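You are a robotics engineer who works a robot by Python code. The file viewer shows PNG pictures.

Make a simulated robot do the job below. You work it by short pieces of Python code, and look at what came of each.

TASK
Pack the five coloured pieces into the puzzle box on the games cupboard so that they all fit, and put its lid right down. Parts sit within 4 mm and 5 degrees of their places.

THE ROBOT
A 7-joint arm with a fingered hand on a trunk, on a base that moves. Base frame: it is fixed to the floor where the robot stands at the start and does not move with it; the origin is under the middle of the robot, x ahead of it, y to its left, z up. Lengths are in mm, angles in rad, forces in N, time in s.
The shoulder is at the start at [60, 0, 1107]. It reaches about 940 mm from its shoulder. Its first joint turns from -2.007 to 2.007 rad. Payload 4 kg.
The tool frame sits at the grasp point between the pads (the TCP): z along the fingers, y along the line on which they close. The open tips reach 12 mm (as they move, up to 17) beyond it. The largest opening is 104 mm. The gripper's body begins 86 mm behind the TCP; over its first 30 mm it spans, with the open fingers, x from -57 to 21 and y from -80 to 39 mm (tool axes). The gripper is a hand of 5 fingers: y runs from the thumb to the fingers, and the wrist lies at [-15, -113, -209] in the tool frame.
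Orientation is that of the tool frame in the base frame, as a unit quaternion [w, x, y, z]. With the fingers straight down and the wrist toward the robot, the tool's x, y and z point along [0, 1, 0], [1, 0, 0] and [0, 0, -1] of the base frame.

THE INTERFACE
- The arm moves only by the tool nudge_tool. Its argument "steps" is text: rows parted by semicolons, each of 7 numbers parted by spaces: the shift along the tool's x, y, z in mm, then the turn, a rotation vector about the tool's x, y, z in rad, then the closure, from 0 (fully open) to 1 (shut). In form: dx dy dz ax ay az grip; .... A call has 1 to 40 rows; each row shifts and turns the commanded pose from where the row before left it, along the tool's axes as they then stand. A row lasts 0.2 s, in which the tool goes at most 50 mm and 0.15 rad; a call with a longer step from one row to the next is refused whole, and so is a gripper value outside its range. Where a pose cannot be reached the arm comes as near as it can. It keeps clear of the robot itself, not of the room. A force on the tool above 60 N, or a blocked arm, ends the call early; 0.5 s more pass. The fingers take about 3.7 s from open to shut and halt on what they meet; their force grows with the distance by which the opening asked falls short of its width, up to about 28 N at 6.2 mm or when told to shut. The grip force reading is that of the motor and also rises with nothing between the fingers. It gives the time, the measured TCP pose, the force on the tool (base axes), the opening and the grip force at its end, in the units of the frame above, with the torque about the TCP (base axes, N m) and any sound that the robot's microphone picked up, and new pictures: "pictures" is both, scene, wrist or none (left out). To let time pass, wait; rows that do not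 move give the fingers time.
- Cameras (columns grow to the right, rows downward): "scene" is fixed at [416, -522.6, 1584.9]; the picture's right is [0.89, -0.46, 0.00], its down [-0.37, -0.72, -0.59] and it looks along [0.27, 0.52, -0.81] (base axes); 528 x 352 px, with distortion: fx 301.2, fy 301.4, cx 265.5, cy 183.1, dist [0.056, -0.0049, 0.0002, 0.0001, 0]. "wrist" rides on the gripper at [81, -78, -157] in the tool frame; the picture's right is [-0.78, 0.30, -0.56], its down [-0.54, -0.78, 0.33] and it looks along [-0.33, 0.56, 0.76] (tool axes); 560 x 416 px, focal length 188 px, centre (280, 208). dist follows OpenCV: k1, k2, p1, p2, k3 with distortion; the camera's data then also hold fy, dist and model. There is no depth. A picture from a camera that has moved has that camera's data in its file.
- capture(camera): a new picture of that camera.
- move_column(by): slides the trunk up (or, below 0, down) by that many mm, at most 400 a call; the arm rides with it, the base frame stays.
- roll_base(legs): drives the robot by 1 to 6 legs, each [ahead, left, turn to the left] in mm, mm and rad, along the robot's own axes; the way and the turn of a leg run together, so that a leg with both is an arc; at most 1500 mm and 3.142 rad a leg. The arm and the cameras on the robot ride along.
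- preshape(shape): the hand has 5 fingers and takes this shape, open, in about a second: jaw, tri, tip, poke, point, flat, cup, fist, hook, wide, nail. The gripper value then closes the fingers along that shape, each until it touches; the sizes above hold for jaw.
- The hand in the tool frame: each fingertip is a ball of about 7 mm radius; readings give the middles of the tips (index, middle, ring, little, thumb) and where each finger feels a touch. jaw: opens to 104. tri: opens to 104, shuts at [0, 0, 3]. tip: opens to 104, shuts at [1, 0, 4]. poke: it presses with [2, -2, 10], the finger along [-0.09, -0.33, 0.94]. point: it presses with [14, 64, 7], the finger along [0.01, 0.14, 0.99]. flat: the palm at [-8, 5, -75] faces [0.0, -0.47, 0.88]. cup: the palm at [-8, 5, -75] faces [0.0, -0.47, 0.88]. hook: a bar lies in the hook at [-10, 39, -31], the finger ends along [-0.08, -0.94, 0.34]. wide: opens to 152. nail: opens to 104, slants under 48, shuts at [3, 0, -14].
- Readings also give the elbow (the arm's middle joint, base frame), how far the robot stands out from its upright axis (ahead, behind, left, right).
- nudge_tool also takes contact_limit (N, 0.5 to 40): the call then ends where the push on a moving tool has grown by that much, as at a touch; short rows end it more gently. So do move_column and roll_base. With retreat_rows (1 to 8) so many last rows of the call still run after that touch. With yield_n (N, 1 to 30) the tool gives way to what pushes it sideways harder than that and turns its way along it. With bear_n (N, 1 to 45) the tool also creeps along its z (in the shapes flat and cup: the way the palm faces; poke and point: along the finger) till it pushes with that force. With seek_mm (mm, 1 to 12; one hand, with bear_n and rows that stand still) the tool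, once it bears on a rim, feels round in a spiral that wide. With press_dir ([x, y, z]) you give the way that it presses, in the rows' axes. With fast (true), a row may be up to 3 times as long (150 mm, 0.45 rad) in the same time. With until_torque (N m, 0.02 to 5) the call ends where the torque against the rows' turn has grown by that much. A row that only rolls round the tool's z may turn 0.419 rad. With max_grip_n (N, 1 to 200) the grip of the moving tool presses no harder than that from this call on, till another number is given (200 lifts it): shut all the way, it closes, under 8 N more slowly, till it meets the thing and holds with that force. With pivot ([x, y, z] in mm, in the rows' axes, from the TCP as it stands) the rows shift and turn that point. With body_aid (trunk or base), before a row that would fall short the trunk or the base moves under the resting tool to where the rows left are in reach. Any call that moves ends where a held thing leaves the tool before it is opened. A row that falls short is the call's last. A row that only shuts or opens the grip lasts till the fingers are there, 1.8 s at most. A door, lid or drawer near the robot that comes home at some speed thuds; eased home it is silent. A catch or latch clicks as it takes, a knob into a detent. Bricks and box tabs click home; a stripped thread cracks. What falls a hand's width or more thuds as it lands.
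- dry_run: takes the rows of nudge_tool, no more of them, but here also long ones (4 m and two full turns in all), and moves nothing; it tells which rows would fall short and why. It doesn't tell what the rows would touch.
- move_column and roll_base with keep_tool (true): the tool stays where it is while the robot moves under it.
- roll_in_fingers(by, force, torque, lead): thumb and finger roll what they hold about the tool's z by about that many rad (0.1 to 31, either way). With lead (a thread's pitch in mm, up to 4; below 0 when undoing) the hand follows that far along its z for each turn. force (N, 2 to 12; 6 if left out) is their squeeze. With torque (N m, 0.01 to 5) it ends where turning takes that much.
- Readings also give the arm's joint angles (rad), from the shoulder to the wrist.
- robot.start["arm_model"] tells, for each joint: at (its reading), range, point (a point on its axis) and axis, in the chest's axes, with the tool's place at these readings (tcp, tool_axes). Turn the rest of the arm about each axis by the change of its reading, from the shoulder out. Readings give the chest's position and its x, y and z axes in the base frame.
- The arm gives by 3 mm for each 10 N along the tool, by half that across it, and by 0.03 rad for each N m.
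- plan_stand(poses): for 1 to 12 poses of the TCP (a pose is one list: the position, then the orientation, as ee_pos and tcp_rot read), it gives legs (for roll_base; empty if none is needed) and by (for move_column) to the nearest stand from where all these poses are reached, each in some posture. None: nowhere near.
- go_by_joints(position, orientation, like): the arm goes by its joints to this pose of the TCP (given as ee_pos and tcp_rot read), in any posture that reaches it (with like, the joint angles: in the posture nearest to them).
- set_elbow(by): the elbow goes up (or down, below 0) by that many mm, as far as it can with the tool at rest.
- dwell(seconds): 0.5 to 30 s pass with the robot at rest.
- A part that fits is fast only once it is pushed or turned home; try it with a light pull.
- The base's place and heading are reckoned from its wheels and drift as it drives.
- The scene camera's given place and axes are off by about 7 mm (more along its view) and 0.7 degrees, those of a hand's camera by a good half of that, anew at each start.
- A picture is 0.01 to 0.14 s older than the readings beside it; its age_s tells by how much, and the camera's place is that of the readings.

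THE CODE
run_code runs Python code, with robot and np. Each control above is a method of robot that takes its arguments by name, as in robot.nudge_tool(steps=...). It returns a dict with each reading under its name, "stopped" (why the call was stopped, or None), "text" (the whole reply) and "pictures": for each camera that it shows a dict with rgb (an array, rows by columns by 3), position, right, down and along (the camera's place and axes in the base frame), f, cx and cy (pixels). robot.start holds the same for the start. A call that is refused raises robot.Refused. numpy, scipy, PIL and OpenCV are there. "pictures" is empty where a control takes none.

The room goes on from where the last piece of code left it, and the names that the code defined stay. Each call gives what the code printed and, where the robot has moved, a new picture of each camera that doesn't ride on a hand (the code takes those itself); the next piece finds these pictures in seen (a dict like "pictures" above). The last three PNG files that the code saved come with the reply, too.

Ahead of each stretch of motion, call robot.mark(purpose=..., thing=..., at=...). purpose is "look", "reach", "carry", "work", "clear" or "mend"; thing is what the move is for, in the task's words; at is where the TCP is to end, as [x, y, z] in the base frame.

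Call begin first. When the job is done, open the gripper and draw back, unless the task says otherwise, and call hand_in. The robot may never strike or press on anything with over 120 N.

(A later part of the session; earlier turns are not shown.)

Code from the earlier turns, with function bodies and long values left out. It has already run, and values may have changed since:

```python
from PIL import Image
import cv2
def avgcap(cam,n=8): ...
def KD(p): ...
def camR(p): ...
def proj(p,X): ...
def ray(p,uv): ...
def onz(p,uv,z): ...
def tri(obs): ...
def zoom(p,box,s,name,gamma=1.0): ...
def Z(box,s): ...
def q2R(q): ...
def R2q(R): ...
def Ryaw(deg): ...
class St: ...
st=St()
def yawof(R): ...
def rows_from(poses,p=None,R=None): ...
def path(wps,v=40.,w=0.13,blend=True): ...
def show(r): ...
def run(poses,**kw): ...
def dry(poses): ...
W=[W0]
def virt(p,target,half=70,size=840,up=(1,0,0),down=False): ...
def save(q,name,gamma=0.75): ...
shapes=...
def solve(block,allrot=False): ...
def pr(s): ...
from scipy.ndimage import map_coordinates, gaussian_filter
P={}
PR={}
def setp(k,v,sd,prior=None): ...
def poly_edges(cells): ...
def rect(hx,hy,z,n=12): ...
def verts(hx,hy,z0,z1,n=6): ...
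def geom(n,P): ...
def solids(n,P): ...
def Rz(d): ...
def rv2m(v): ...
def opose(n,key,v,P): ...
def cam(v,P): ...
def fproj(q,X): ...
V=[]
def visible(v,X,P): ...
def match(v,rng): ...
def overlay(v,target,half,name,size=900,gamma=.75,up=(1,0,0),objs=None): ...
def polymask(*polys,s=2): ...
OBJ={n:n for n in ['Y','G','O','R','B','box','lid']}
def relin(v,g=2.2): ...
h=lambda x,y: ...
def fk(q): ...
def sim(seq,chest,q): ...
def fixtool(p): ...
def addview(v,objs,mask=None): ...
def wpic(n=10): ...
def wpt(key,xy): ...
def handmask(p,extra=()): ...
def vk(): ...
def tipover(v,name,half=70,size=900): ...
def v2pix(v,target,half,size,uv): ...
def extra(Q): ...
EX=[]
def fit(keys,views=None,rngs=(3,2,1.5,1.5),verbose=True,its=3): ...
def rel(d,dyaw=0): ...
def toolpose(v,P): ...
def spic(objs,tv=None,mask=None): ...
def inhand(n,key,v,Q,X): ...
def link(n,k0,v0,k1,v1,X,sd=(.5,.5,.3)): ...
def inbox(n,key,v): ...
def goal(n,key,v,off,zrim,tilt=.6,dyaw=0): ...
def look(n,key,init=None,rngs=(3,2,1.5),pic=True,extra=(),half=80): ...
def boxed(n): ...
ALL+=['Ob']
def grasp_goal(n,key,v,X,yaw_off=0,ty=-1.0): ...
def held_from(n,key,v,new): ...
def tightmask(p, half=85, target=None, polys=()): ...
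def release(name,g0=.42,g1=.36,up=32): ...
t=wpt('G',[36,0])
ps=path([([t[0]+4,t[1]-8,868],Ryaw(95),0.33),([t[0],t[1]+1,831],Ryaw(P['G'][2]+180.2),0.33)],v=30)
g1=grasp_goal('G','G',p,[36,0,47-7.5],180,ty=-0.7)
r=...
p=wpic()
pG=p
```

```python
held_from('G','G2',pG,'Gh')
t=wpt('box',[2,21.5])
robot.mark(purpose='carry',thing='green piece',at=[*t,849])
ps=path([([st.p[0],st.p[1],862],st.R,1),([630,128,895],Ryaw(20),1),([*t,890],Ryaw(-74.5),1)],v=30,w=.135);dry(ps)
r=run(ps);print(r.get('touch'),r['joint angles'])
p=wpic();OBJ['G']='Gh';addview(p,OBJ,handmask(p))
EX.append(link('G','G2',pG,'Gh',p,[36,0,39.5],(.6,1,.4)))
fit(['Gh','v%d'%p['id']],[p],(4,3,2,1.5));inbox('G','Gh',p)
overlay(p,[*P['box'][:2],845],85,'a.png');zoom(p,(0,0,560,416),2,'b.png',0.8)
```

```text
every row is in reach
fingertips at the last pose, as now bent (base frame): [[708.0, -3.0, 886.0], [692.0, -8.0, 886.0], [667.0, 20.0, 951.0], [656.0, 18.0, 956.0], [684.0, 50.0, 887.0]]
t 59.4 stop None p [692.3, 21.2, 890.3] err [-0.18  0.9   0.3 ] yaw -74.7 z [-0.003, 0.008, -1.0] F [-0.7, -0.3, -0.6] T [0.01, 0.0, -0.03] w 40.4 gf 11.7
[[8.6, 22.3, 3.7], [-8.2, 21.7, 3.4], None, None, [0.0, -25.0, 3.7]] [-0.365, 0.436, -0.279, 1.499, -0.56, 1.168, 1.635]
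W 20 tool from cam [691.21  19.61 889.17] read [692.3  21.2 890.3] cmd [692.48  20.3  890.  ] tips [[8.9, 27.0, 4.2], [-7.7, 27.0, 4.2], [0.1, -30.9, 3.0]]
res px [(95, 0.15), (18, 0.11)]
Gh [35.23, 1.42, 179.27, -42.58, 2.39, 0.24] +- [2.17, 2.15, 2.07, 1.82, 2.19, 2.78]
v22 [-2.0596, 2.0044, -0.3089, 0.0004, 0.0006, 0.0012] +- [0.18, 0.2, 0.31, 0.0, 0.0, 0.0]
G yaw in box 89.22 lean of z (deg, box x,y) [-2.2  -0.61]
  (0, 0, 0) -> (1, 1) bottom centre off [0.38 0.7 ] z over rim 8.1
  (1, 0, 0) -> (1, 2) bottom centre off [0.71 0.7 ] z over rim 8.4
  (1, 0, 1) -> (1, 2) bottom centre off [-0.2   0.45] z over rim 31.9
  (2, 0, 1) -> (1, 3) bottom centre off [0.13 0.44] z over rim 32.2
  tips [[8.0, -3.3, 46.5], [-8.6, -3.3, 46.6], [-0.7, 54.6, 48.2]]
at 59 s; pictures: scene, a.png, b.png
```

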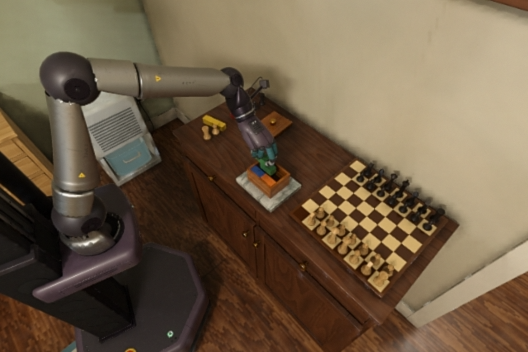

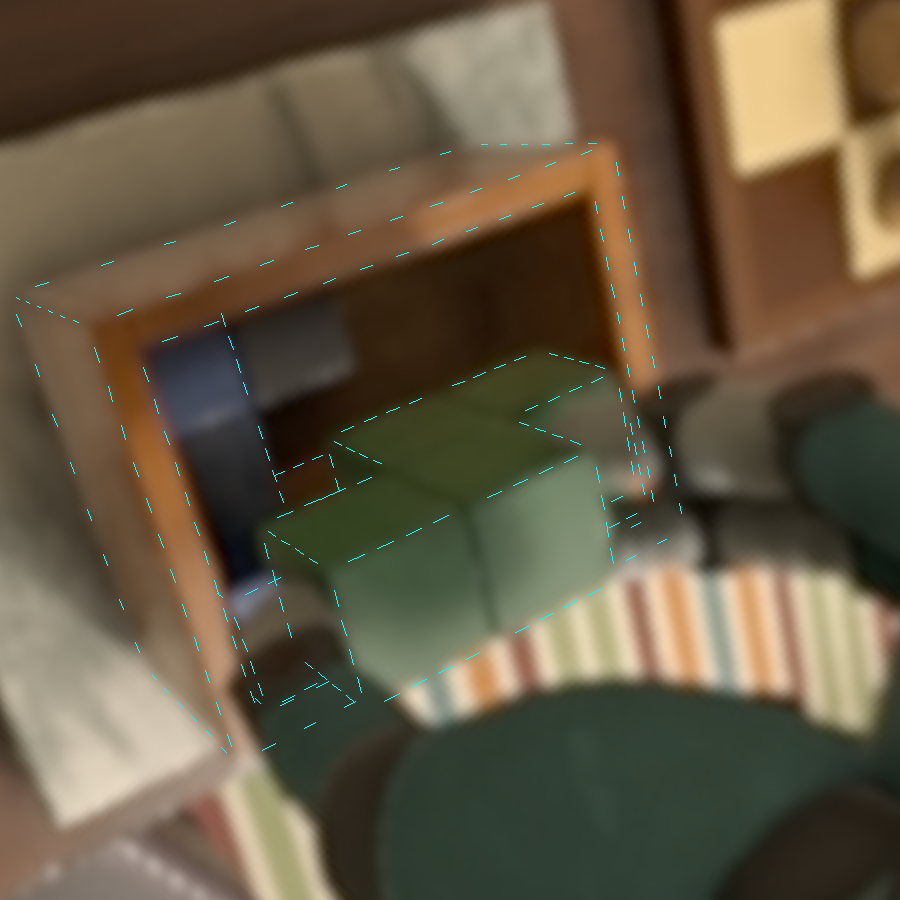

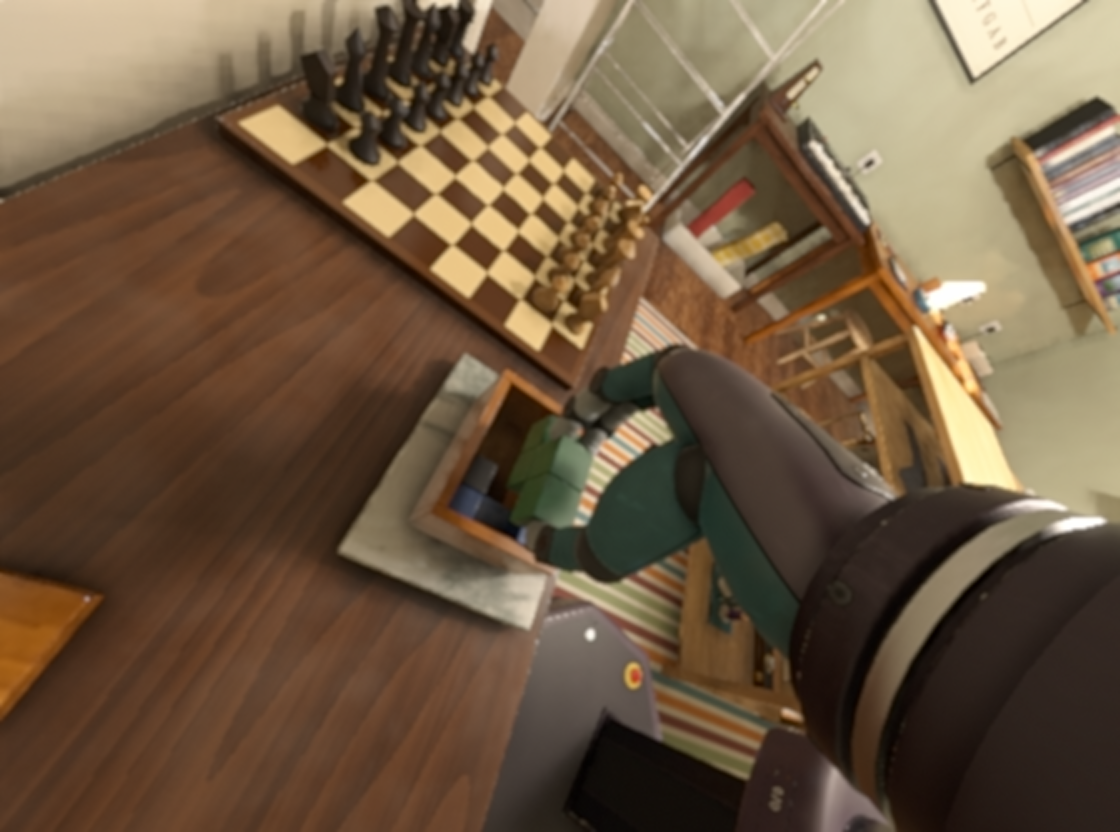

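```python
from scipy.ndimage import spline_filter
def match(v,rng):
    out=[];q=cam(v,P);H_,W_=v['rgb'].shape[:2];allp={}
    if 'spl' not in v: v['spl']=[spline_filter(v['lin'][...,ch]) for ch in range(3)]
    for n,key in v['objs'].items():
        X,D=geom(n,P);R,t=opose(n,key,v,P);Xw=X@R.T+t;uv=fproj(q,Xw);T=fproj(q,Xw+D@R.T)-uv;ln=np.linalg.norm(T,axis=1);T/=ln[:,None]
        dep=(Xw-q['position'])@q['along']
        ok=visible(v,Xw,P)&(dep>20)&(uv[:,0]>4)&(uv[:,0]<W_-5)&(uv[:,1]>4)&(uv[:,1]<H_-5)&(ln*dep/q['f']>0.3)
        if v['mask'] is not None: ok&=~v['mask'][np.clip(uv[:,1].round().astype(int),0,H_-1),np.clip(uv[:,0].round().astype(int),0,W_-1)]
        allp[n]=(uv,T,ok)
    U=np.vstack([u[o] for u,t,o in allp.values()]);TT=np.vstack([t[o] for u,t,o in allp.values()])
    for n,key in v['objs'].items():
        if n in v.get('skip',()): continue
        uv,T,ok=allp[n];N=np.c_[-T[:,1],T[:,0]];idx=np.where(ok)[0]
        if not len(idx): continue
        s=np.arange(-rng-.5,rng+.51,.1);prof=0
        for k in(-.7,0,.7):
            pts=uv[idx,None]+s[None,:,None]*N[idx,None]+k*T[idx,None]
            prof=prof+np.stack([map_coordinates(v['spl'][ch],[pts[...,1],pts[...,0]],order=3,prefilter=False) for ch in range(3)],-1)/3
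        gr=np.linalg.norm(prof[:,10:]-prof[:,:-10],axis=2);ss=s[5:-5];j=gr.argmax(1)
        pg=(np.clip(prof,0,None)/408)**(1/2.2)*255;m=np.linalg.norm(pg[:,10:]-pg[:,:-10],axis=2)[np.arange(len(j)),j]
        good=(j>0)&(j<len(ss)-1)&(m>5);w=np.clip(m/22,0,1)
        for a_,i in enumerate(idx):
            dd=U-uv[i];near=(np.abs(TT@T[i])>.9)&(np.abs(dd@T[i])<5)&(np.abs(dd@N[i])>.6)&(np.abs(dd@N[i])<2.6)
            if near.any(): w[a_]*=.3
        if good.any(): out.append((v,n,key,idx[good],(uv[idx]+ss[j,None]*N[idx])[good],N[idx][good],w[good]))
    return out
def handmask(p,held=False):
    body=[(655,360),(680,343),(780,390),(890,490),(1120,480),(1120,832),(880,832),(790,660),(740,620),(695,545),(615,592),(578,575),(582,520),(600,490),(650,437),(675,440)]
    m=polymask(body).astype(np.uint8)
    q=dict(p);q['id']=-1;P['v-1']=np.zeros(6);q=cam(q,P)
    for i,base in ((0,(655,362)),(1,(640,392)),(4,(600,565))):
        X=p['ee']+p['Rt']@p['tips'][i];u=fproj(q,X[None])[0];X2=X+p['Rt']@[0,(8 if i<4 else -6),-22];u2=fproj(q,X2[None])[0]
        f=lambda x:tuple(int(round(y)) for y in x)
        cv2.line(m,f(u),f(u2),1,16 if i<4 else 22);cv2.line(m,f(u2),f(np.array(base)/2),1,20 if i<4 else 28)
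    return m>0
p['mask']=handmask(p)
s=spic({'G':'Gh','box':'box','O':'Ob','B':'Bb'},p)
ALL+=['Bb','B2','G2','Gh','Bh','B2h','B3h','B4h','B5h','O2h','O3h']
for k in vk():
    if k not in('v1','v2'): PR[k]=(np.zeros(6),np.array([1,1,1,.002,.002,.002]))
V.pop()
import time;t0=time.time()
fit(ALL+vk(),V,(1.5,1.5),False,its=2);print(time.time()-t0)
for k in ['wc','zt','c','g','ch','boxd','box','Gh','Ob','Bb','v%d'%p['id']]: print(k,np.round(P[k],3).tolist())
inbox('G','Gh',p);inbox('O','Ob',p);inbox('B','Bb',p);inbox('B','B5h',W[16]);inbox('B','B3h',W[14])
overlay(p,[*P['box'][:2],845],75,'a.png',gamma=.6);overlay(s,[*P['box'][:2],845],85,'b.png')
```

```text
6.536113977432251
wc [-1.02, -1.609, -9.657, 0.002, 0.006, 0.0]
zt [764.494]
c [24.02]
g [0.258]
ch [23.506]
boxd [43.515, 55.649, 6.727, 838.23, 784.0, 783.968]
box [696.063, -1.543, 15.43]
Gh [34.812, 1.334, 179.183, -42.042, 2.634, -0.009]
Ob [683.533, -42.098, 105.396, 790.073]
Bb [670.29, 3.384, 106.626, 790.105]
v22 [-2.291, 1.281, -0.192, 0.001, -0.0, 0.001]
G yaw in box 89.10 lean of z (deg, box x,y) [-2.49 -0.35]
  (0, 0, 0) -> (1, 1) bottom centre off [0.26 0.99] z over rim 8.5
  (1, 0, 0) -> (1, 2) bottom centre off [0.63 0.99] z over rim 8.6
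  (1, 0, 1) -> (1, 2) bottom centre off [-0.39  0.84] z over rim 32.1
  (2, 0, 1) -> (1, 3) bottom centre off [-0.01  0.84] z over rim 32.3
  tips [[7.9, -3.5, 46.4], [-8.7, -3.4, 46.4], [-0.8, 54.4, 47.9]]
O yaw in box 89.97 lean of z (deg, box x,y) [0. 0.]
  (0, 0, 0) -> (0, 0) bottom centre off [1.15 0.27] z over rim -48.2
  (1, 0, 0) -> (0, 1) bottom centre off [1.17 0.27] z over rim -48.2
  (2, 0, 0) -> (0, 2) bottom centre off [1.18 0.27] z over rim -48.2
  (0, 0, 1) -> (0, 0) bottom centre off [1.15 0.27] z over rim -24.7
  (1, 0, 1) -> (0, 1) bottom centre off [1.17 0.27] z over rim -24.7
  tips [[7.9, -3.5, 46.4], [-8.7, -3.4, 46.4], [-0.8, 54.4, 47.9]]
B yaw in box 91.20 lean of z (deg, box x,y) [0. 0.]
  (1, 0, 0) -> (0, 3) bottom centre off [-0.01 -0.41] z over rim -48.1
  (1, -1, 0) -> (1, 3) bottom centre off [-0.02  0.09] z over rim -48.1
  (1, -2, 0) -> (2, 3) bottom centre off [-0.02  0.59] z over rim -48.1
  (1, 0, 1) -> (0, 3) bottom centre off [-0.01 -0.41] z over rim -24.6
  (0, 0, 1) -> (0, 2) bottom centre off [ 0.49 -0.4 ] z over rim -24.6
  tips [[7.9, -3.5, 46.4], [-8.7, -3.4, 46.4], [-0.8, 54.4, 47.9]]
B yaw in box 90.22 lean of z (deg, box x,y) [0.25 0.3 ]
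  (1, 0, 0) -> (0, 3) bottom centre off [-0.2  0.5] z over rim -32.0
  (1, -1, 0) -> (1, 3) bottom centre off [-0.2   0.59] z over rim -32.1
  (1, -2, 0) -> (2, 3) bottom centre off [-0.2   0.68] z over rim -32.2
  (1, 0, 1) -> (0, 3) bottom centre off [-0.1   0.62] z over rim -8.5
  (0, 0, 1) -> (0, 2) bottom centre off [-0.01  0.62] z over rim -8.4
  tips [[-32.8, 53.6, 8.0], [-15.4, 53.3, 8.3], [-23.5, -4.1, 8.8]]
B yaw in box 89.93 lean of z (deg, box x,y) [0.04 0.37]
  (1, 0, 0) -> (0, 3) bottom centre off [0.59 0.36] z over rim -1.4
  (1, -1, 0) -> (1, 3) bottom centre off [0.59 0.33] z over rim -1.4
  (1, -2, 0) -> (2, 3) bottom centre off [0.59 0.31] z over rim -1.4
  (1, 0, 1) -> (0, 3) bottom centre off [0.61 0.51] z over rim 22.1
  (0, 0, 1) -> (0, 2) bottom centre off [0.58 0.51] z over rim 22.3
  tips [[-31.9, 53.5, 38.6], [-14.8, 53.1, 38.7], [-23.3, -5.0, 39.4]]
at 59 s; pictures: a.png, b.png
```

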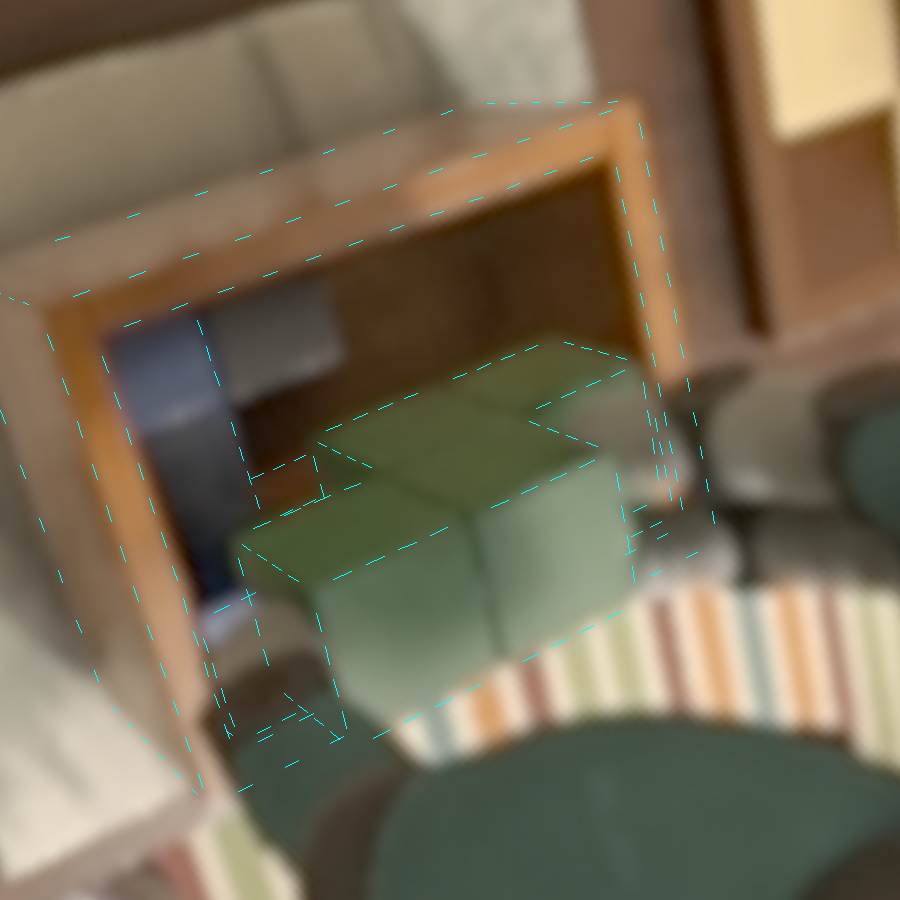

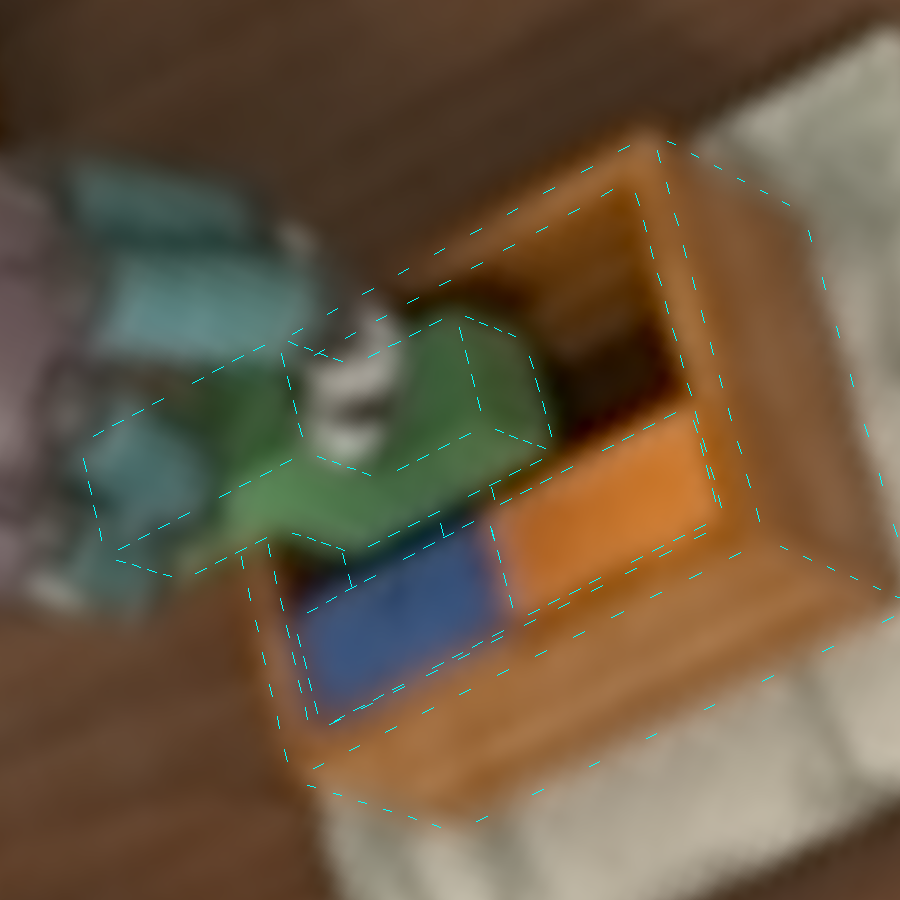

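```python
pG['mask']=handmask(pG);pG['objs']['G']='Gth';setp('Gth',PR['Gh'][0],np.array([20,20,5,.3,3,3]));fit(['Gth'],[pG],(2,1.5));pG['objs']['G']='G2'
ims=[]
for v,k in((pG,'Gth'),(p,'Gth'),(p,'Gh')):
    Rt,p_=toolpose(v,P);sv=v['objs']['G'];v['objs']['G']=k;ims.append(overlay(v,p_+Rt@[0,5,15],45,None,600,.6,up=Rt[:,1],objs={'G':k}));v['objs']['G']=sv
Image.fromarray(np.hstack([np.array(i)[:,100:520] for i in ims])).save('a.png')
```

```text
res px [(71, 0.15), (18, 0.1)]
Gth [34.94, 0.27, 179.74, -42.52, 1.28, -0.32] +- [0.76, 0.39, 0.54, 0.3, 0.69, 0.99]
at 59 s; pictures: a.png
```

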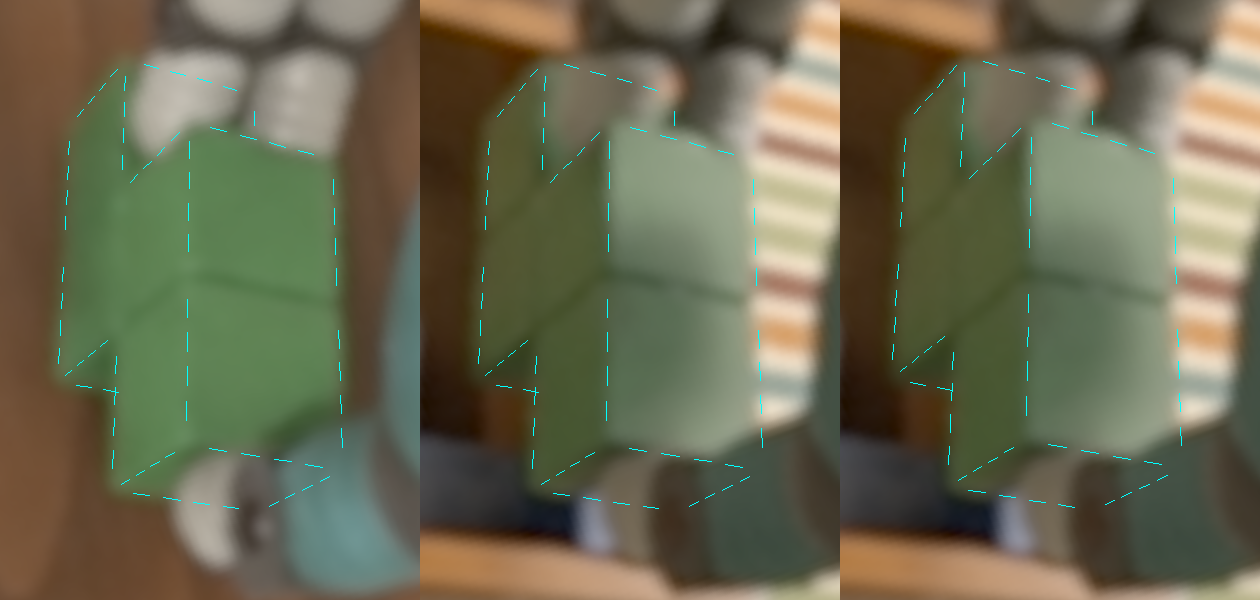

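```python
print(PR['Gh'][0])
setp('Gh',[34.9,0.1,179.9,-42.5,0.3,0],np.array([.3,.2,.2,.2,.2,.2]));inbox('G','Gh',p)
gs=[goal('G','Gh',p,o,z,tilt=.7) for o,z in(((2.8,-1.8),4),((2.6,-1.8),-12),((-0.2,-1.3),-20.5))]
ps=path([(*g,1) for g in gs],v=4);ps+=[ps[-1]]*2
r=run(ps,contact_limit=3);print(r.get('mean force'))
def look2(n,key,half=75):
    p=wpic();addview(p,OBJ,handmask(p));p['skip']=(n,);fit(['v%d'%p['id']],[p],(4,3,2,1.5))
    if n in shapes: inbox(n,key,p)
    overlay(p,[*P['box'][:2],840],half,'a.png',gamma=.6);return p
p=look2('G','Gh')
```

```text
[ 35.28  -0.   179.88 -42.52  -0.17   0.18]
G yaw in box 89.81 lean of z (deg, box x,y) [-0.15 -0.37]
  (0, 0, 0) -> (1, 1) bottom centre off [-0.98  0.91] z over rim 8.0
  (1, 0, 0) -> (1, 2) bottom centre off [-0.9   0.91] z over rim 8.2
  (1, 0, 1) -> (1, 2) bottom centre off [-0.96  0.75] z over rim 31.7
  (2, 0, 1) -> (1, 3) bottom centre off [-0.89  0.75] z over rim 31.8
  tips [[7.9, -3.5, 46.4], [-8.7, -3.4, 46.4], [-0.8, 54.4, 47.9]]
t 61.7 stop None p [693.9, 19.4, 861.8] err [0.17 0.82 0.53] yaw -74.6 z [-0.005, 0.005, -1.0] F [-0.9, 0.3, -0.9] T [-0.01, 0.0, -0.02] w 40.8 gf 11.9
[0.67, 0.24, -0.41]
W 21 tool from cam [693.07  17.79 861.36] read [693.9  19.4 861.8] cmd [693.73  18.58 861.27] tips [[7.6, 26.6, 4.3], [-9.2, 26.6, 4.5], [1.1, -30.6, 3.0]]
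res px [(90, 0.14), (18, 0.12)]
v23 [-1.9477, 1.2199, -0.2995, 0.0001, 0.0003, -0.0007] +- [0.13, 0.17, 0.28, 0.0, 0.0, 0.0]
G yaw in box 89.84 lean of z (deg, box x,y) [-0.16 -0.46]
  (0, 0, 0) -> (1, 1) bottom centre off [ 0.67 -1.42] z over rim -19.9
  (1, 0, 0) -> (1, 2) bottom centre off [ 0.73 -1.42] z over rim -19.8
  (1, 0, 1) -> (1, 2) bottom centre off [ 0.66 -1.61] z over rim 3.8
  (2, 0, 1) -> (1, 3) bottom centre off [ 0.73 -1.61] z over rim 3.9
  tips [[8.3, -5.4, 18.3], [-8.5, -5.4, 18.1], [1.8, 51.8, 20.1]]
at 62 s; pictures: scene, a.png
```

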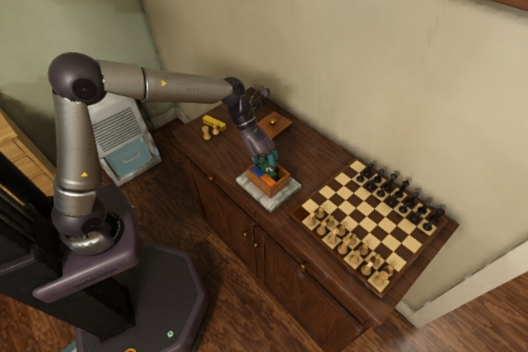

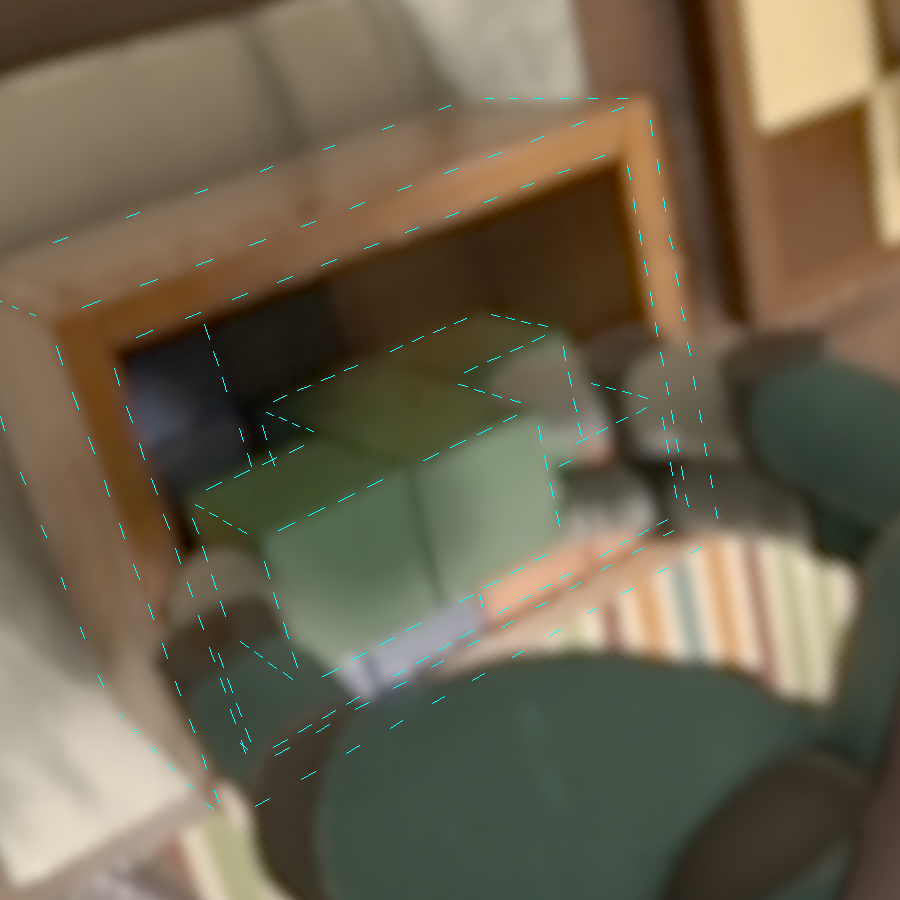

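```python
gs=[goal('G','Gh',p,o,z,tilt=0) for o,z in(((-0.3,-1.1),-20.5),((-0.3,-1.0),-26),((-0.3,0.0),-31))]
ps=[(*gs[0],1),(*gs[0],1)]
sv=(st.p,st.R);st.p,st.R=gs[0];ps+=path([(*g,1) for g in gs[1:]],v=2.5);st.p,st.R=sv;ps+=[ps[-1]]*2
r=run(ps,contact_limit=4);print(r.get('mean force'))
p=look2('G','Gh')
```

```text
t 63.9 stop None p [692.2, 19.7, 850.2] err [-0.14 -0.06  0.17] yaw -74.0 z [-0.005, 0.005, -1.0] F [1.1, -0.3, -0.5] T [-0.02, 0.0, -0.02] w 40.2 gf 12.0
[0.42, -0.27, -0.6]
W 22 tool from cam [690.93  21.06 849.9 ] read [692.2  19.7 850.2] cmd [692.34  19.76 850.03] tips [[7.6, 26.6, 4.3], [-9.2, 26.6, 4.5], [-0.2, -31.4, 2.7]]
res px [(83, 0.15), (18, 0.12)]
v24 [-1.5957, -0.9241, -0.2614, 0.0, 0.0007, 0.0004] +- [0.12, 0.18, 0.27, 0.0, 0.0, 0.0]
G yaw in box 90.30 lean of z (deg, box x,y) [-0.07 -0.36]
  (0, 0, 0) -> (1, 1) bottom centre off [-0.54  0.06] z over rim -31.3
  (1, 0, 0) -> (1, 2) bottom centre off [-0.67  0.06] z over rim -31.2
  (1, 0, 1) -> (1, 2) bottom centre off [-0.7  -0.09] z over rim -7.6
  (2, 0, 1) -> (1, 3) bottom centre off [-0.82 -0.09] z over rim -7.5
  tips [[7.1, -3.8, 6.9], [-9.7, -4.0, 6.8], [-1.1, 54.1, 8.9]]
at 64 s; pictures: scene, a.png
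```

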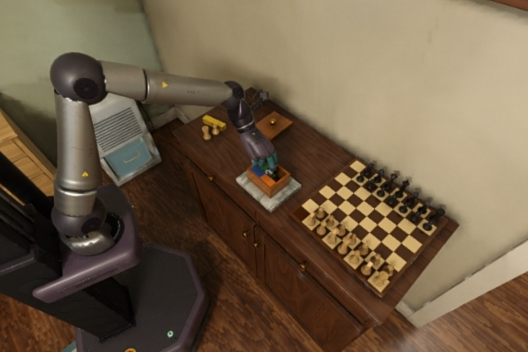

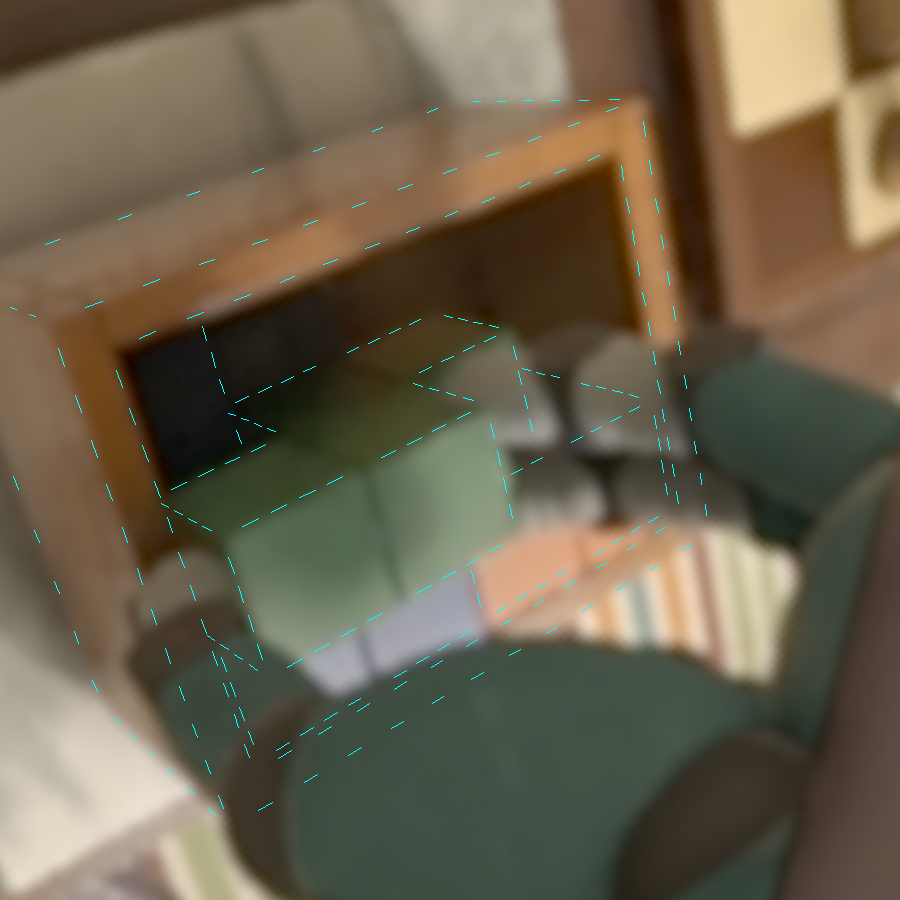

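```python
Rb=Rz(P['box'][2])
r=run([(st.p+Rb@[0,0.8,0],st.R,1)]*2);print(r.get('mean force'))
release('green piece')
p=look('G',boxed('G'),extra=['Ob']);inbox('O','Ob',p);overlay(p,[*P['box'][:2],835],75,'a.png',gamma=.6);
```

```text
t 64.5 stop None p [692.2, 20.2, 850.3] err [ 0.07 -0.33  0.27] yaw -74.0 z [-0.005, 0.005, -1.0] F [0.5, 0.3, 0.1] T [0.0, 0.01, 0.04] w 40.2 gf 11.8
None
t 66.5 stop None p [691.8, 21.1, 882.5] err [-0.33  0.57  0.47] yaw -74.0 z [-0.005, 0.005, -1.0] F [-0.9, -0.4, -0.2] T [0.0, 0.0, -0.01] w 66.7 gf 0.0
[]
W 23 tool from cam [692.7   20.65 881.73] read [691.8  21.1 882.5] cmd [692.13  20.53 882.03] tips [[9.1, 39.4, 3.7], [-9.5, 40.7, 3.7], [0.0, -40.4, 2.9]]
res px [(157, 0.2), (18, 0.12)]
Gb [698.21, -12.22, 105.61, 790.78] +- [0.36, 0.39, 0.54, 0.48]
v25 [-2.8283, 0.6385, -0.4793, -0.0001, 0.0003, -0.002] +- [0.15, 0.19, 0.28, 0.0, 0.0, 0.0]
Ob [682.21, -43.5, 105.64, 790.15] +- [0.55, 0.48, 1.35, 0.5]
G yaw in box 90.18 lean of z (deg, box x,y) [0. 0.]
  (0, 0, 0) -> (1, 1) bottom centre off [-0.77  1.15] z over rim -47.4
  (1, 0, 0) -> (1, 2) bottom centre off [-0.85  1.15] z over rim -47.4
  (1, 0, 1) -> (1, 2) bottom centre off [-0.85  1.15] z over rim -23.9
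  (2, 0, 1) -> (1, 3) bottom centre off [-0.92  1.15] z over rim -23.9
  tips [[9.4, -15.7, 39.1], [-9.1, -17.1, 39.2], [-0.2, 64.1, 40.3]]
O yaw in box 90.21 lean of z (deg, box x,y) [0. 0.]
  (0, 0, 0) -> (0, 0) bottom centre off [-0.5  -0.73] z over rim -48.1
  (1, 0, 0) -> (0, 1) bottom centre off [-0.58 -0.73] z over rim -48.1
  (2, 0, 0) -> (0, 2) bottom centre off [-0.67 -0.73] z over rim -48.1
  (0, 0, 1) -> (0, 0) bottom centre off [-0.5  -0.73] z over rim -24.6
  (1, 0, 1) -> (0, 1) bottom centre off [-0.58 -0.73] z over rim -24.6
  tips [[9.4, -15.7, 39.1], [-9.1, -17.1, 39.2], [-0.2, 64.1, 40.3]]
at 66 s; pictures: scene, a.png
```

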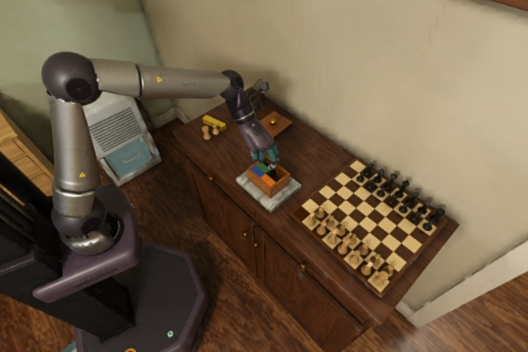

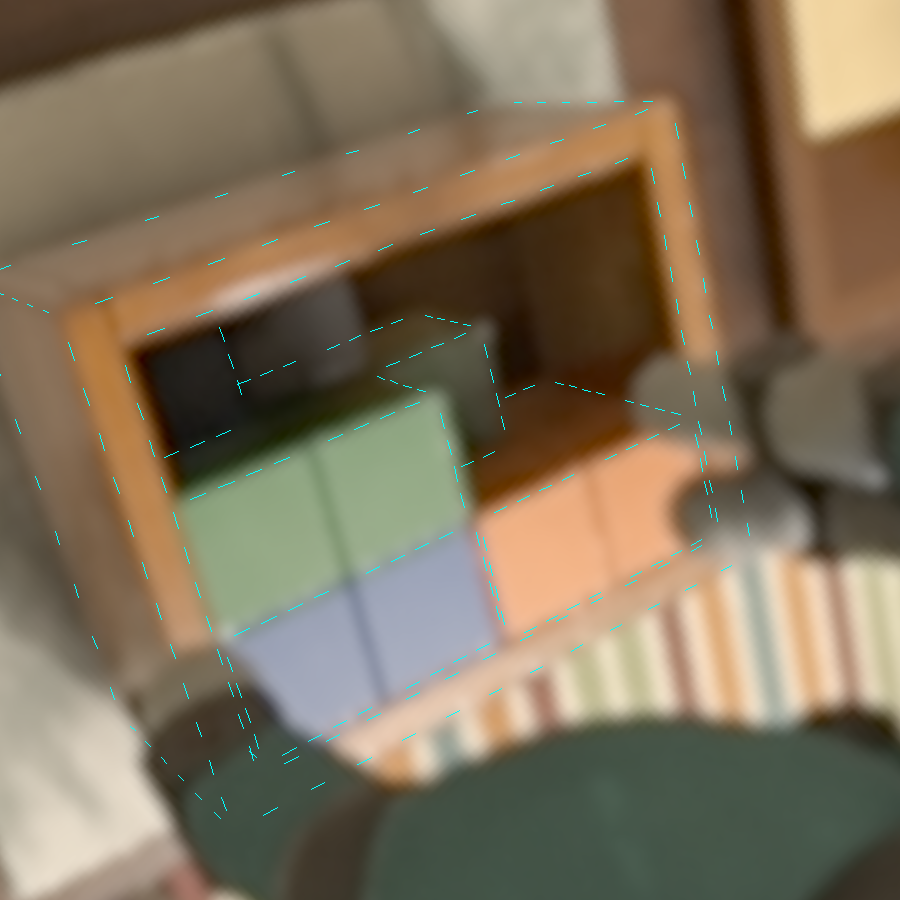

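```python
t=wpt('R',[12.7,0]);print(t,P['R'])
robot.mark(purpose='reach',thing='red piece',at=[*t,807])
ps=path([([t[0]-3,t[1]-10,868],Ryaw(20),0.36),([t[0],t[1],831],Ryaw(P['R'][2]+.2),0.36)],v=32);dry(ps)
r=run(ps)
p=wpic();addview(p,OBJ,handmask(p));old=P['R'].copy()
fit(['R','v%d'%p['id']],[p],(3,2,1.5))
tipover(p,'a.png');zoom(p,(0,0,560,416),2,'b.png',0.8)
```

```text
[757.17 345.09] [745.4  340.31  22.11]
every row is in reach
fingertips at the last pose, as now bent (base frame): [[791.0, 369.0, 830.0], [798.0, 352.0, 829.0], [761.0, 319.0, 888.0], [764.0, 309.0, 895.0], [720.0, 330.0, 830.0]]
t 70.0 stop None p [758.4, 345.8, 833.6] err [1.23 0.71 2.6 ] yaw 22.3 z [-0.006, 0.009, -1.0] F [0.0, -0.1, 0.4] T [-0.01, 0.0, 0.03] w 66.7 gf 0.1
W 24 tool from cam [757.41 347.26 833.51] read [758.4 345.8 833.6] cmd [757.17 345.09 831.  ] tips [[9.1, 39.4, 3.7], [-9.5, 40.7, 3.7], [0.0, -40.4, 2.9]]
res px [(145, 0.15), (18, 0.12)]
R [745.25, 339.94, 21.78] +- [0.25, 0.18, 0.34]
v26 [1.1148, -0.545, -0.6784, 0.0005, -0.0004, 0.0012] +- [0.14, 0.17, 0.3, 0.0, 0.0, 0.0]
at 70 s; pictures: scene, a.png, b.png
```

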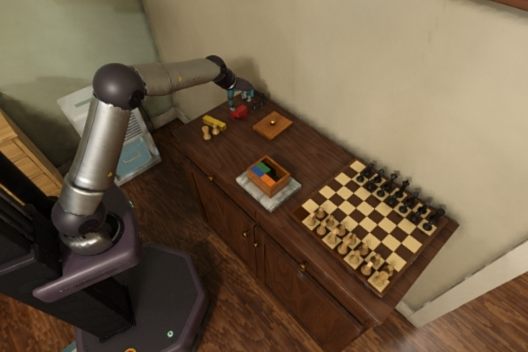

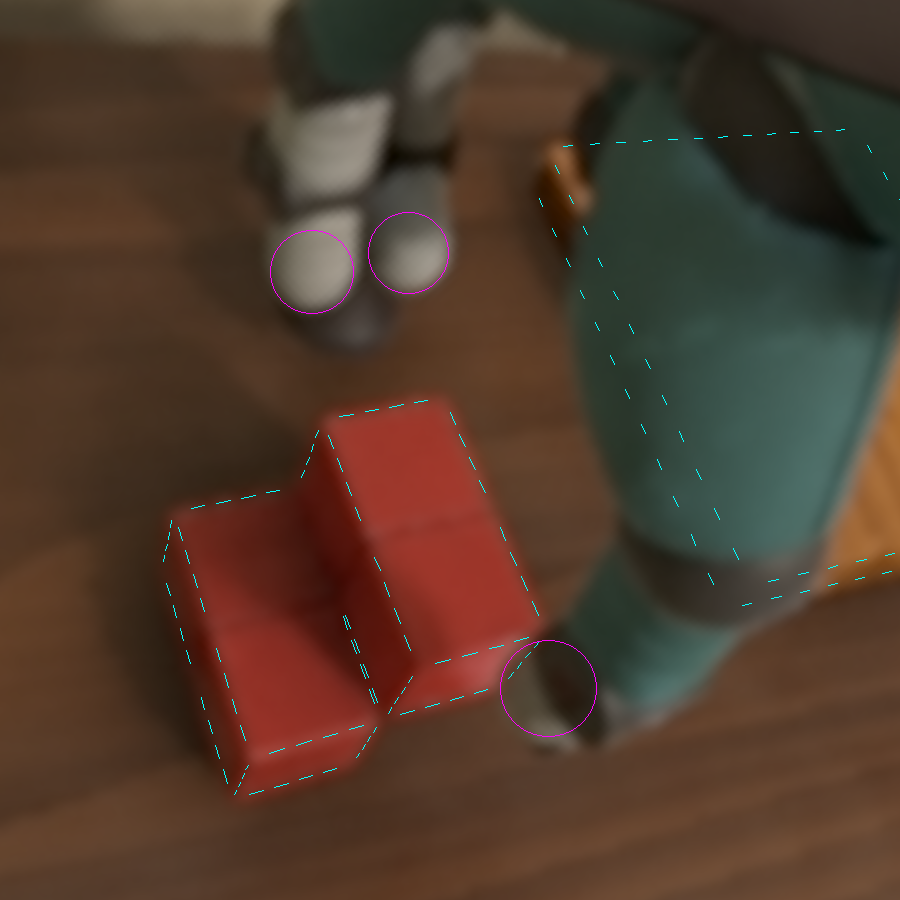

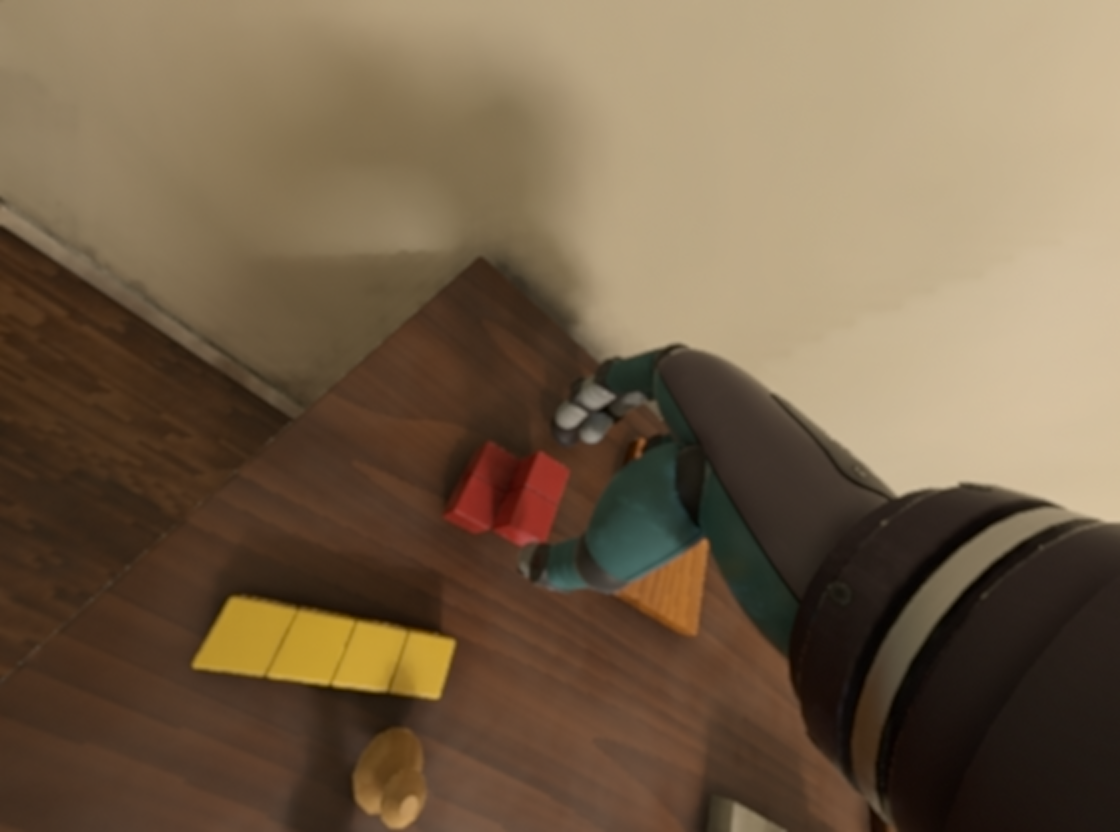

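```python
P['R'][2]=21.95
g1=grasp_goal('R','R',p,[12,0,47-7.2],0,ty=-1.0)
r=run(path([(g1[0]+[0,0,14],g1[1],0.39),(*g1,0.43)],v=8),contact_limit=5)
if not r['stopped']:
    r=run([(st.p,st.R,1.0)],max_grip_n=14);print(r.get('touch'))
p=wpic();OBJ['R']='R2';setp('R2',P['R'],np.array([2,2,1.]));addview(p,OBJ,handmask(p));pR=p
fit(['R2','v%d'%p['id']],[p],(3,2,1.5));print(inhand('R','R2',p,P,np.array([12,0,47.])))
tipover(p,'a.png')
```

```text
grasp shift [ -1.21  -1.92 -24.54] [-0.58 -0.23 -0.46]
t 71.7 stop None p [755.3, 344.2, 808.1] err [-0.65  1.02  1.64] yaw 21.8 z [-0.004, -0.002, -1.0] F [-0.3, 0.1, -0.7] T [0.0, -0.02, -0.03] w 58.6 gf 0.1
t 73.3 stop None p [755.2, 344.0, 807.9] err [-0.75  0.82  1.44] yaw 21.8 z [-0.004, -0.002, -1.0] F [-0.1, 0.1, 0.0] T [0.0, -0.02, -0.05] w 40.8 gf 13.8
[[9.6, 23.2, 4.7], [-8.5, 23.0, 3.6], None, None, [0.2, -24.8, 2.7]]
W 25 tool from cam [754.65 344.7  806.79] read [755.2 344.  807.9] cmd [755.95 343.18 806.46] tips [[9.5, 27.6, 3.8], [-9.1, 27.2, 3.6], [-0.2, -29.8, 3.0]]
res px [(127, 0.14), (18, 0.12)]
R2 [744.04, 339.71, 21.61] +- [0.33, 0.19, 0.46]
v27 [1.7385, -0.6485, -0.1318, -0.0001, -0.0, 0.001] +- [0.1, 0.14, 0.28, 0.0, 0.0, 0.0]
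[ 0.51 -1.1  -4.83]
at 73 s; pictures: scene, a.png
```

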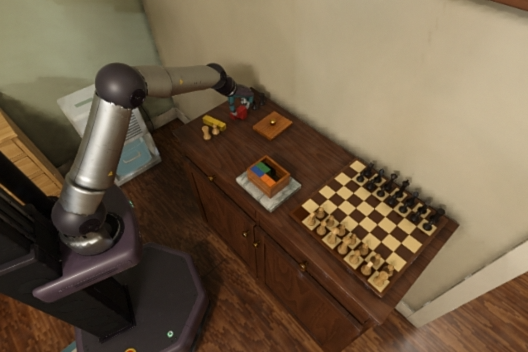

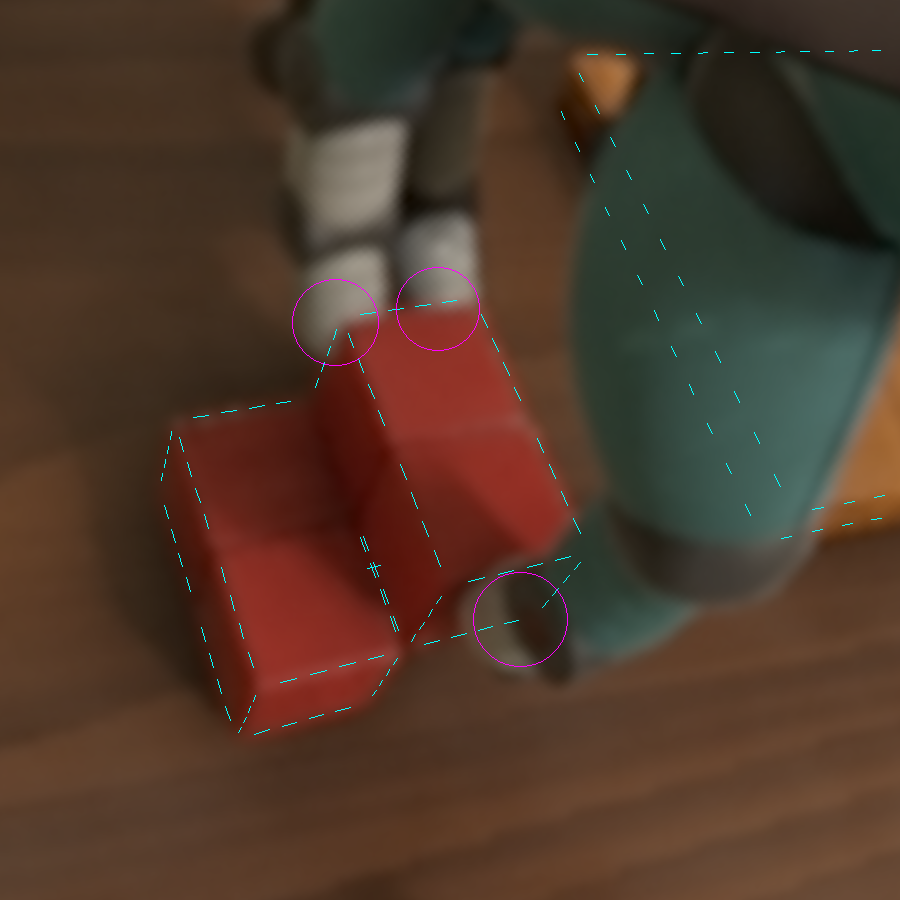

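```python
held_from('R','R2',pR,'Rh');held_from('R','R2',pR,'Rth');held_from('R','R2',pR,'Rfh');print(P['Rh'])
pR['objs']['R']='Rth';PR['Rth'][1][3]=.3;PR['Rfh'][1][3]=.3;fit(['Rth'],[pR],(2,1.5));pR['objs']['R']='R2'
t=wpt('box',[-0.5,-23])+[2.3,-0.5]
robot.mark(purpose='carry',thing='red piece',at=[*t,849])
ps=path([([st.p[0]-2,st.p[1],875],st.R,1),([745,260,897],Ryaw(0),1),([*t,890],Ryaw(-74.4),1)],v=32);dry(ps)
r=run(ps);print(r.get('touch'),r['joint angles'])
p=wpic();OBJ['R']='Rfh';addview(p,OBJ,handmask(p))
fit(['Rfh','v%d'%p['id']],[p],(4,3,2,1.5));inbox('R','Rfh',p);inbox('R','Rh',p)
overlay(p,[*P['box'][:2],845],85,'a.png',gamma=.6)
def compare(n,lst,name='b.png',half=50):
    ims=[]
    for v,k in lst:
        Rt,p_=toolpose(v,P);sv=v['objs'][n];v['objs'][n]=k;ims.append(overlay(v,p_+Rt@[8,0,15],half,None,600,.6,up=Rt[:,1],objs={n:k}));v['objs'][n]=sv
    Image.fromarray(np.hstack([np.array(i) for i in ims])).save(name)
compare('R',[(pR,'Rh'),(p,'Rh')])
```

```text
[-12.93   0.66  -0.22 -42.21   0.13  -0.21]
res px [(126, 0.15), (18, 0.12)]
Rth [-12.78, 1.01, 0.05, -42.2, 0.58, -1.31] +- [0.42, 0.44, 0.6, 0.29, 0.72, 0.92]
every row is in reach
fingertips at the last pose, as now bent (base frame): [[720.0, -48.0, 885.0], [703.0, -53.0, 885.0], [678.0, -25.0, 951.0], [667.0, -27.0, 957.0], [696.0, 5.0, 887.0]]
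t 77.3 stop None p [702.6, -23.8, 890.2] err [-1.4   0.55  0.2 ] yaw -74.6 z [-0.005, 0.009, -1.0] F [1.0, 0.4, -0.8] T [-0.01, -0.03, -0.03] w 40.2 gf 13.8
[[9.2, 22.7, 3.8], [-9.2, 23.0, 4.1], None, None, [0.3, -25.5, 3.0]] [-0.283, 0.457, -0.304, 1.471, -0.538, 1.112, 1.539]
W 26 tool from cam [703.56 -24.31 889.72] read [702.6 -23.8 890.2] cmd [704.   -24.35 890.  ] tips [[9.5, 27.6, 3.8], [-9.1, 27.2, 3.6], [-0.2, -29.8, 3.0]]
res px [(167, 0.24), (18, 0.12)]
Rfh [-13.58, 0.75, -0.92, -42.35, 0.09, 1.44] +- [0.37, 0.24, 0.45, 0.29, 0.42, 0.97]
v28 [-2.3935, 0.1667, -0.7345, 0.0003, 0.0007, 0.0007] +- [0.19, 0.14, 0.48, 0.0, 0.0, 0.0]
R yaw in box -90.86 lean of z (deg, box x,y) [ 0.09 -2.05]
  (0, 1, 0) -> (2, 1) bottom centre off [-0.5   2.54] z over rim 8.5
  (1, 1, 0) -> (2, 0) bottom centre off [-0.86  2.56] z over rim 7.6
  (1, 0, 0) -> (1, 0) bottom centre off [-0.86  2.92] z over rim 7.7
  (0, 0, 1) -> (1, 1) bottom centre off [-0.46  2.06] z over rim 32.0
  (1, 0, 1) -> (1, 0) bottom centre off [-0.82  2.08] z over rim 31.2
  tips [[8.4, -50.7, 46.6], [-10.2, -50.3, 46.9], [-1.3, 6.7, 48.1]]
R yaw in box -90.16 lean of z (deg, box x,y) [ 0.06 -0.41]
  (0, 1, 0) -> (2, 1) bottom centre off [-0.59  2.18] z over rim 8.7
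  (1, 1, 0) -> (2, 0) bottom centre off [-0.65  2.18] z over rim 8.5
  (1, 0, 0) -> (1, 0) bottom centre off [-0.65  2.25] z over rim 8.5
  (0, 0, 1) -> (1, 1) bottom centre off [-0.56  2.08] z over rim 32.2
  (1, 0, 1) -> (1, 0) bottom centre off [-0.63  2.08] z over rim 32.0
  tips [[8.4, -50.7, 46.6], [-10.2, -50.3, 46.9], [-1.3, 6.7, 48.1]]
at 77 s; pictures: scene, a.png, b.png
```

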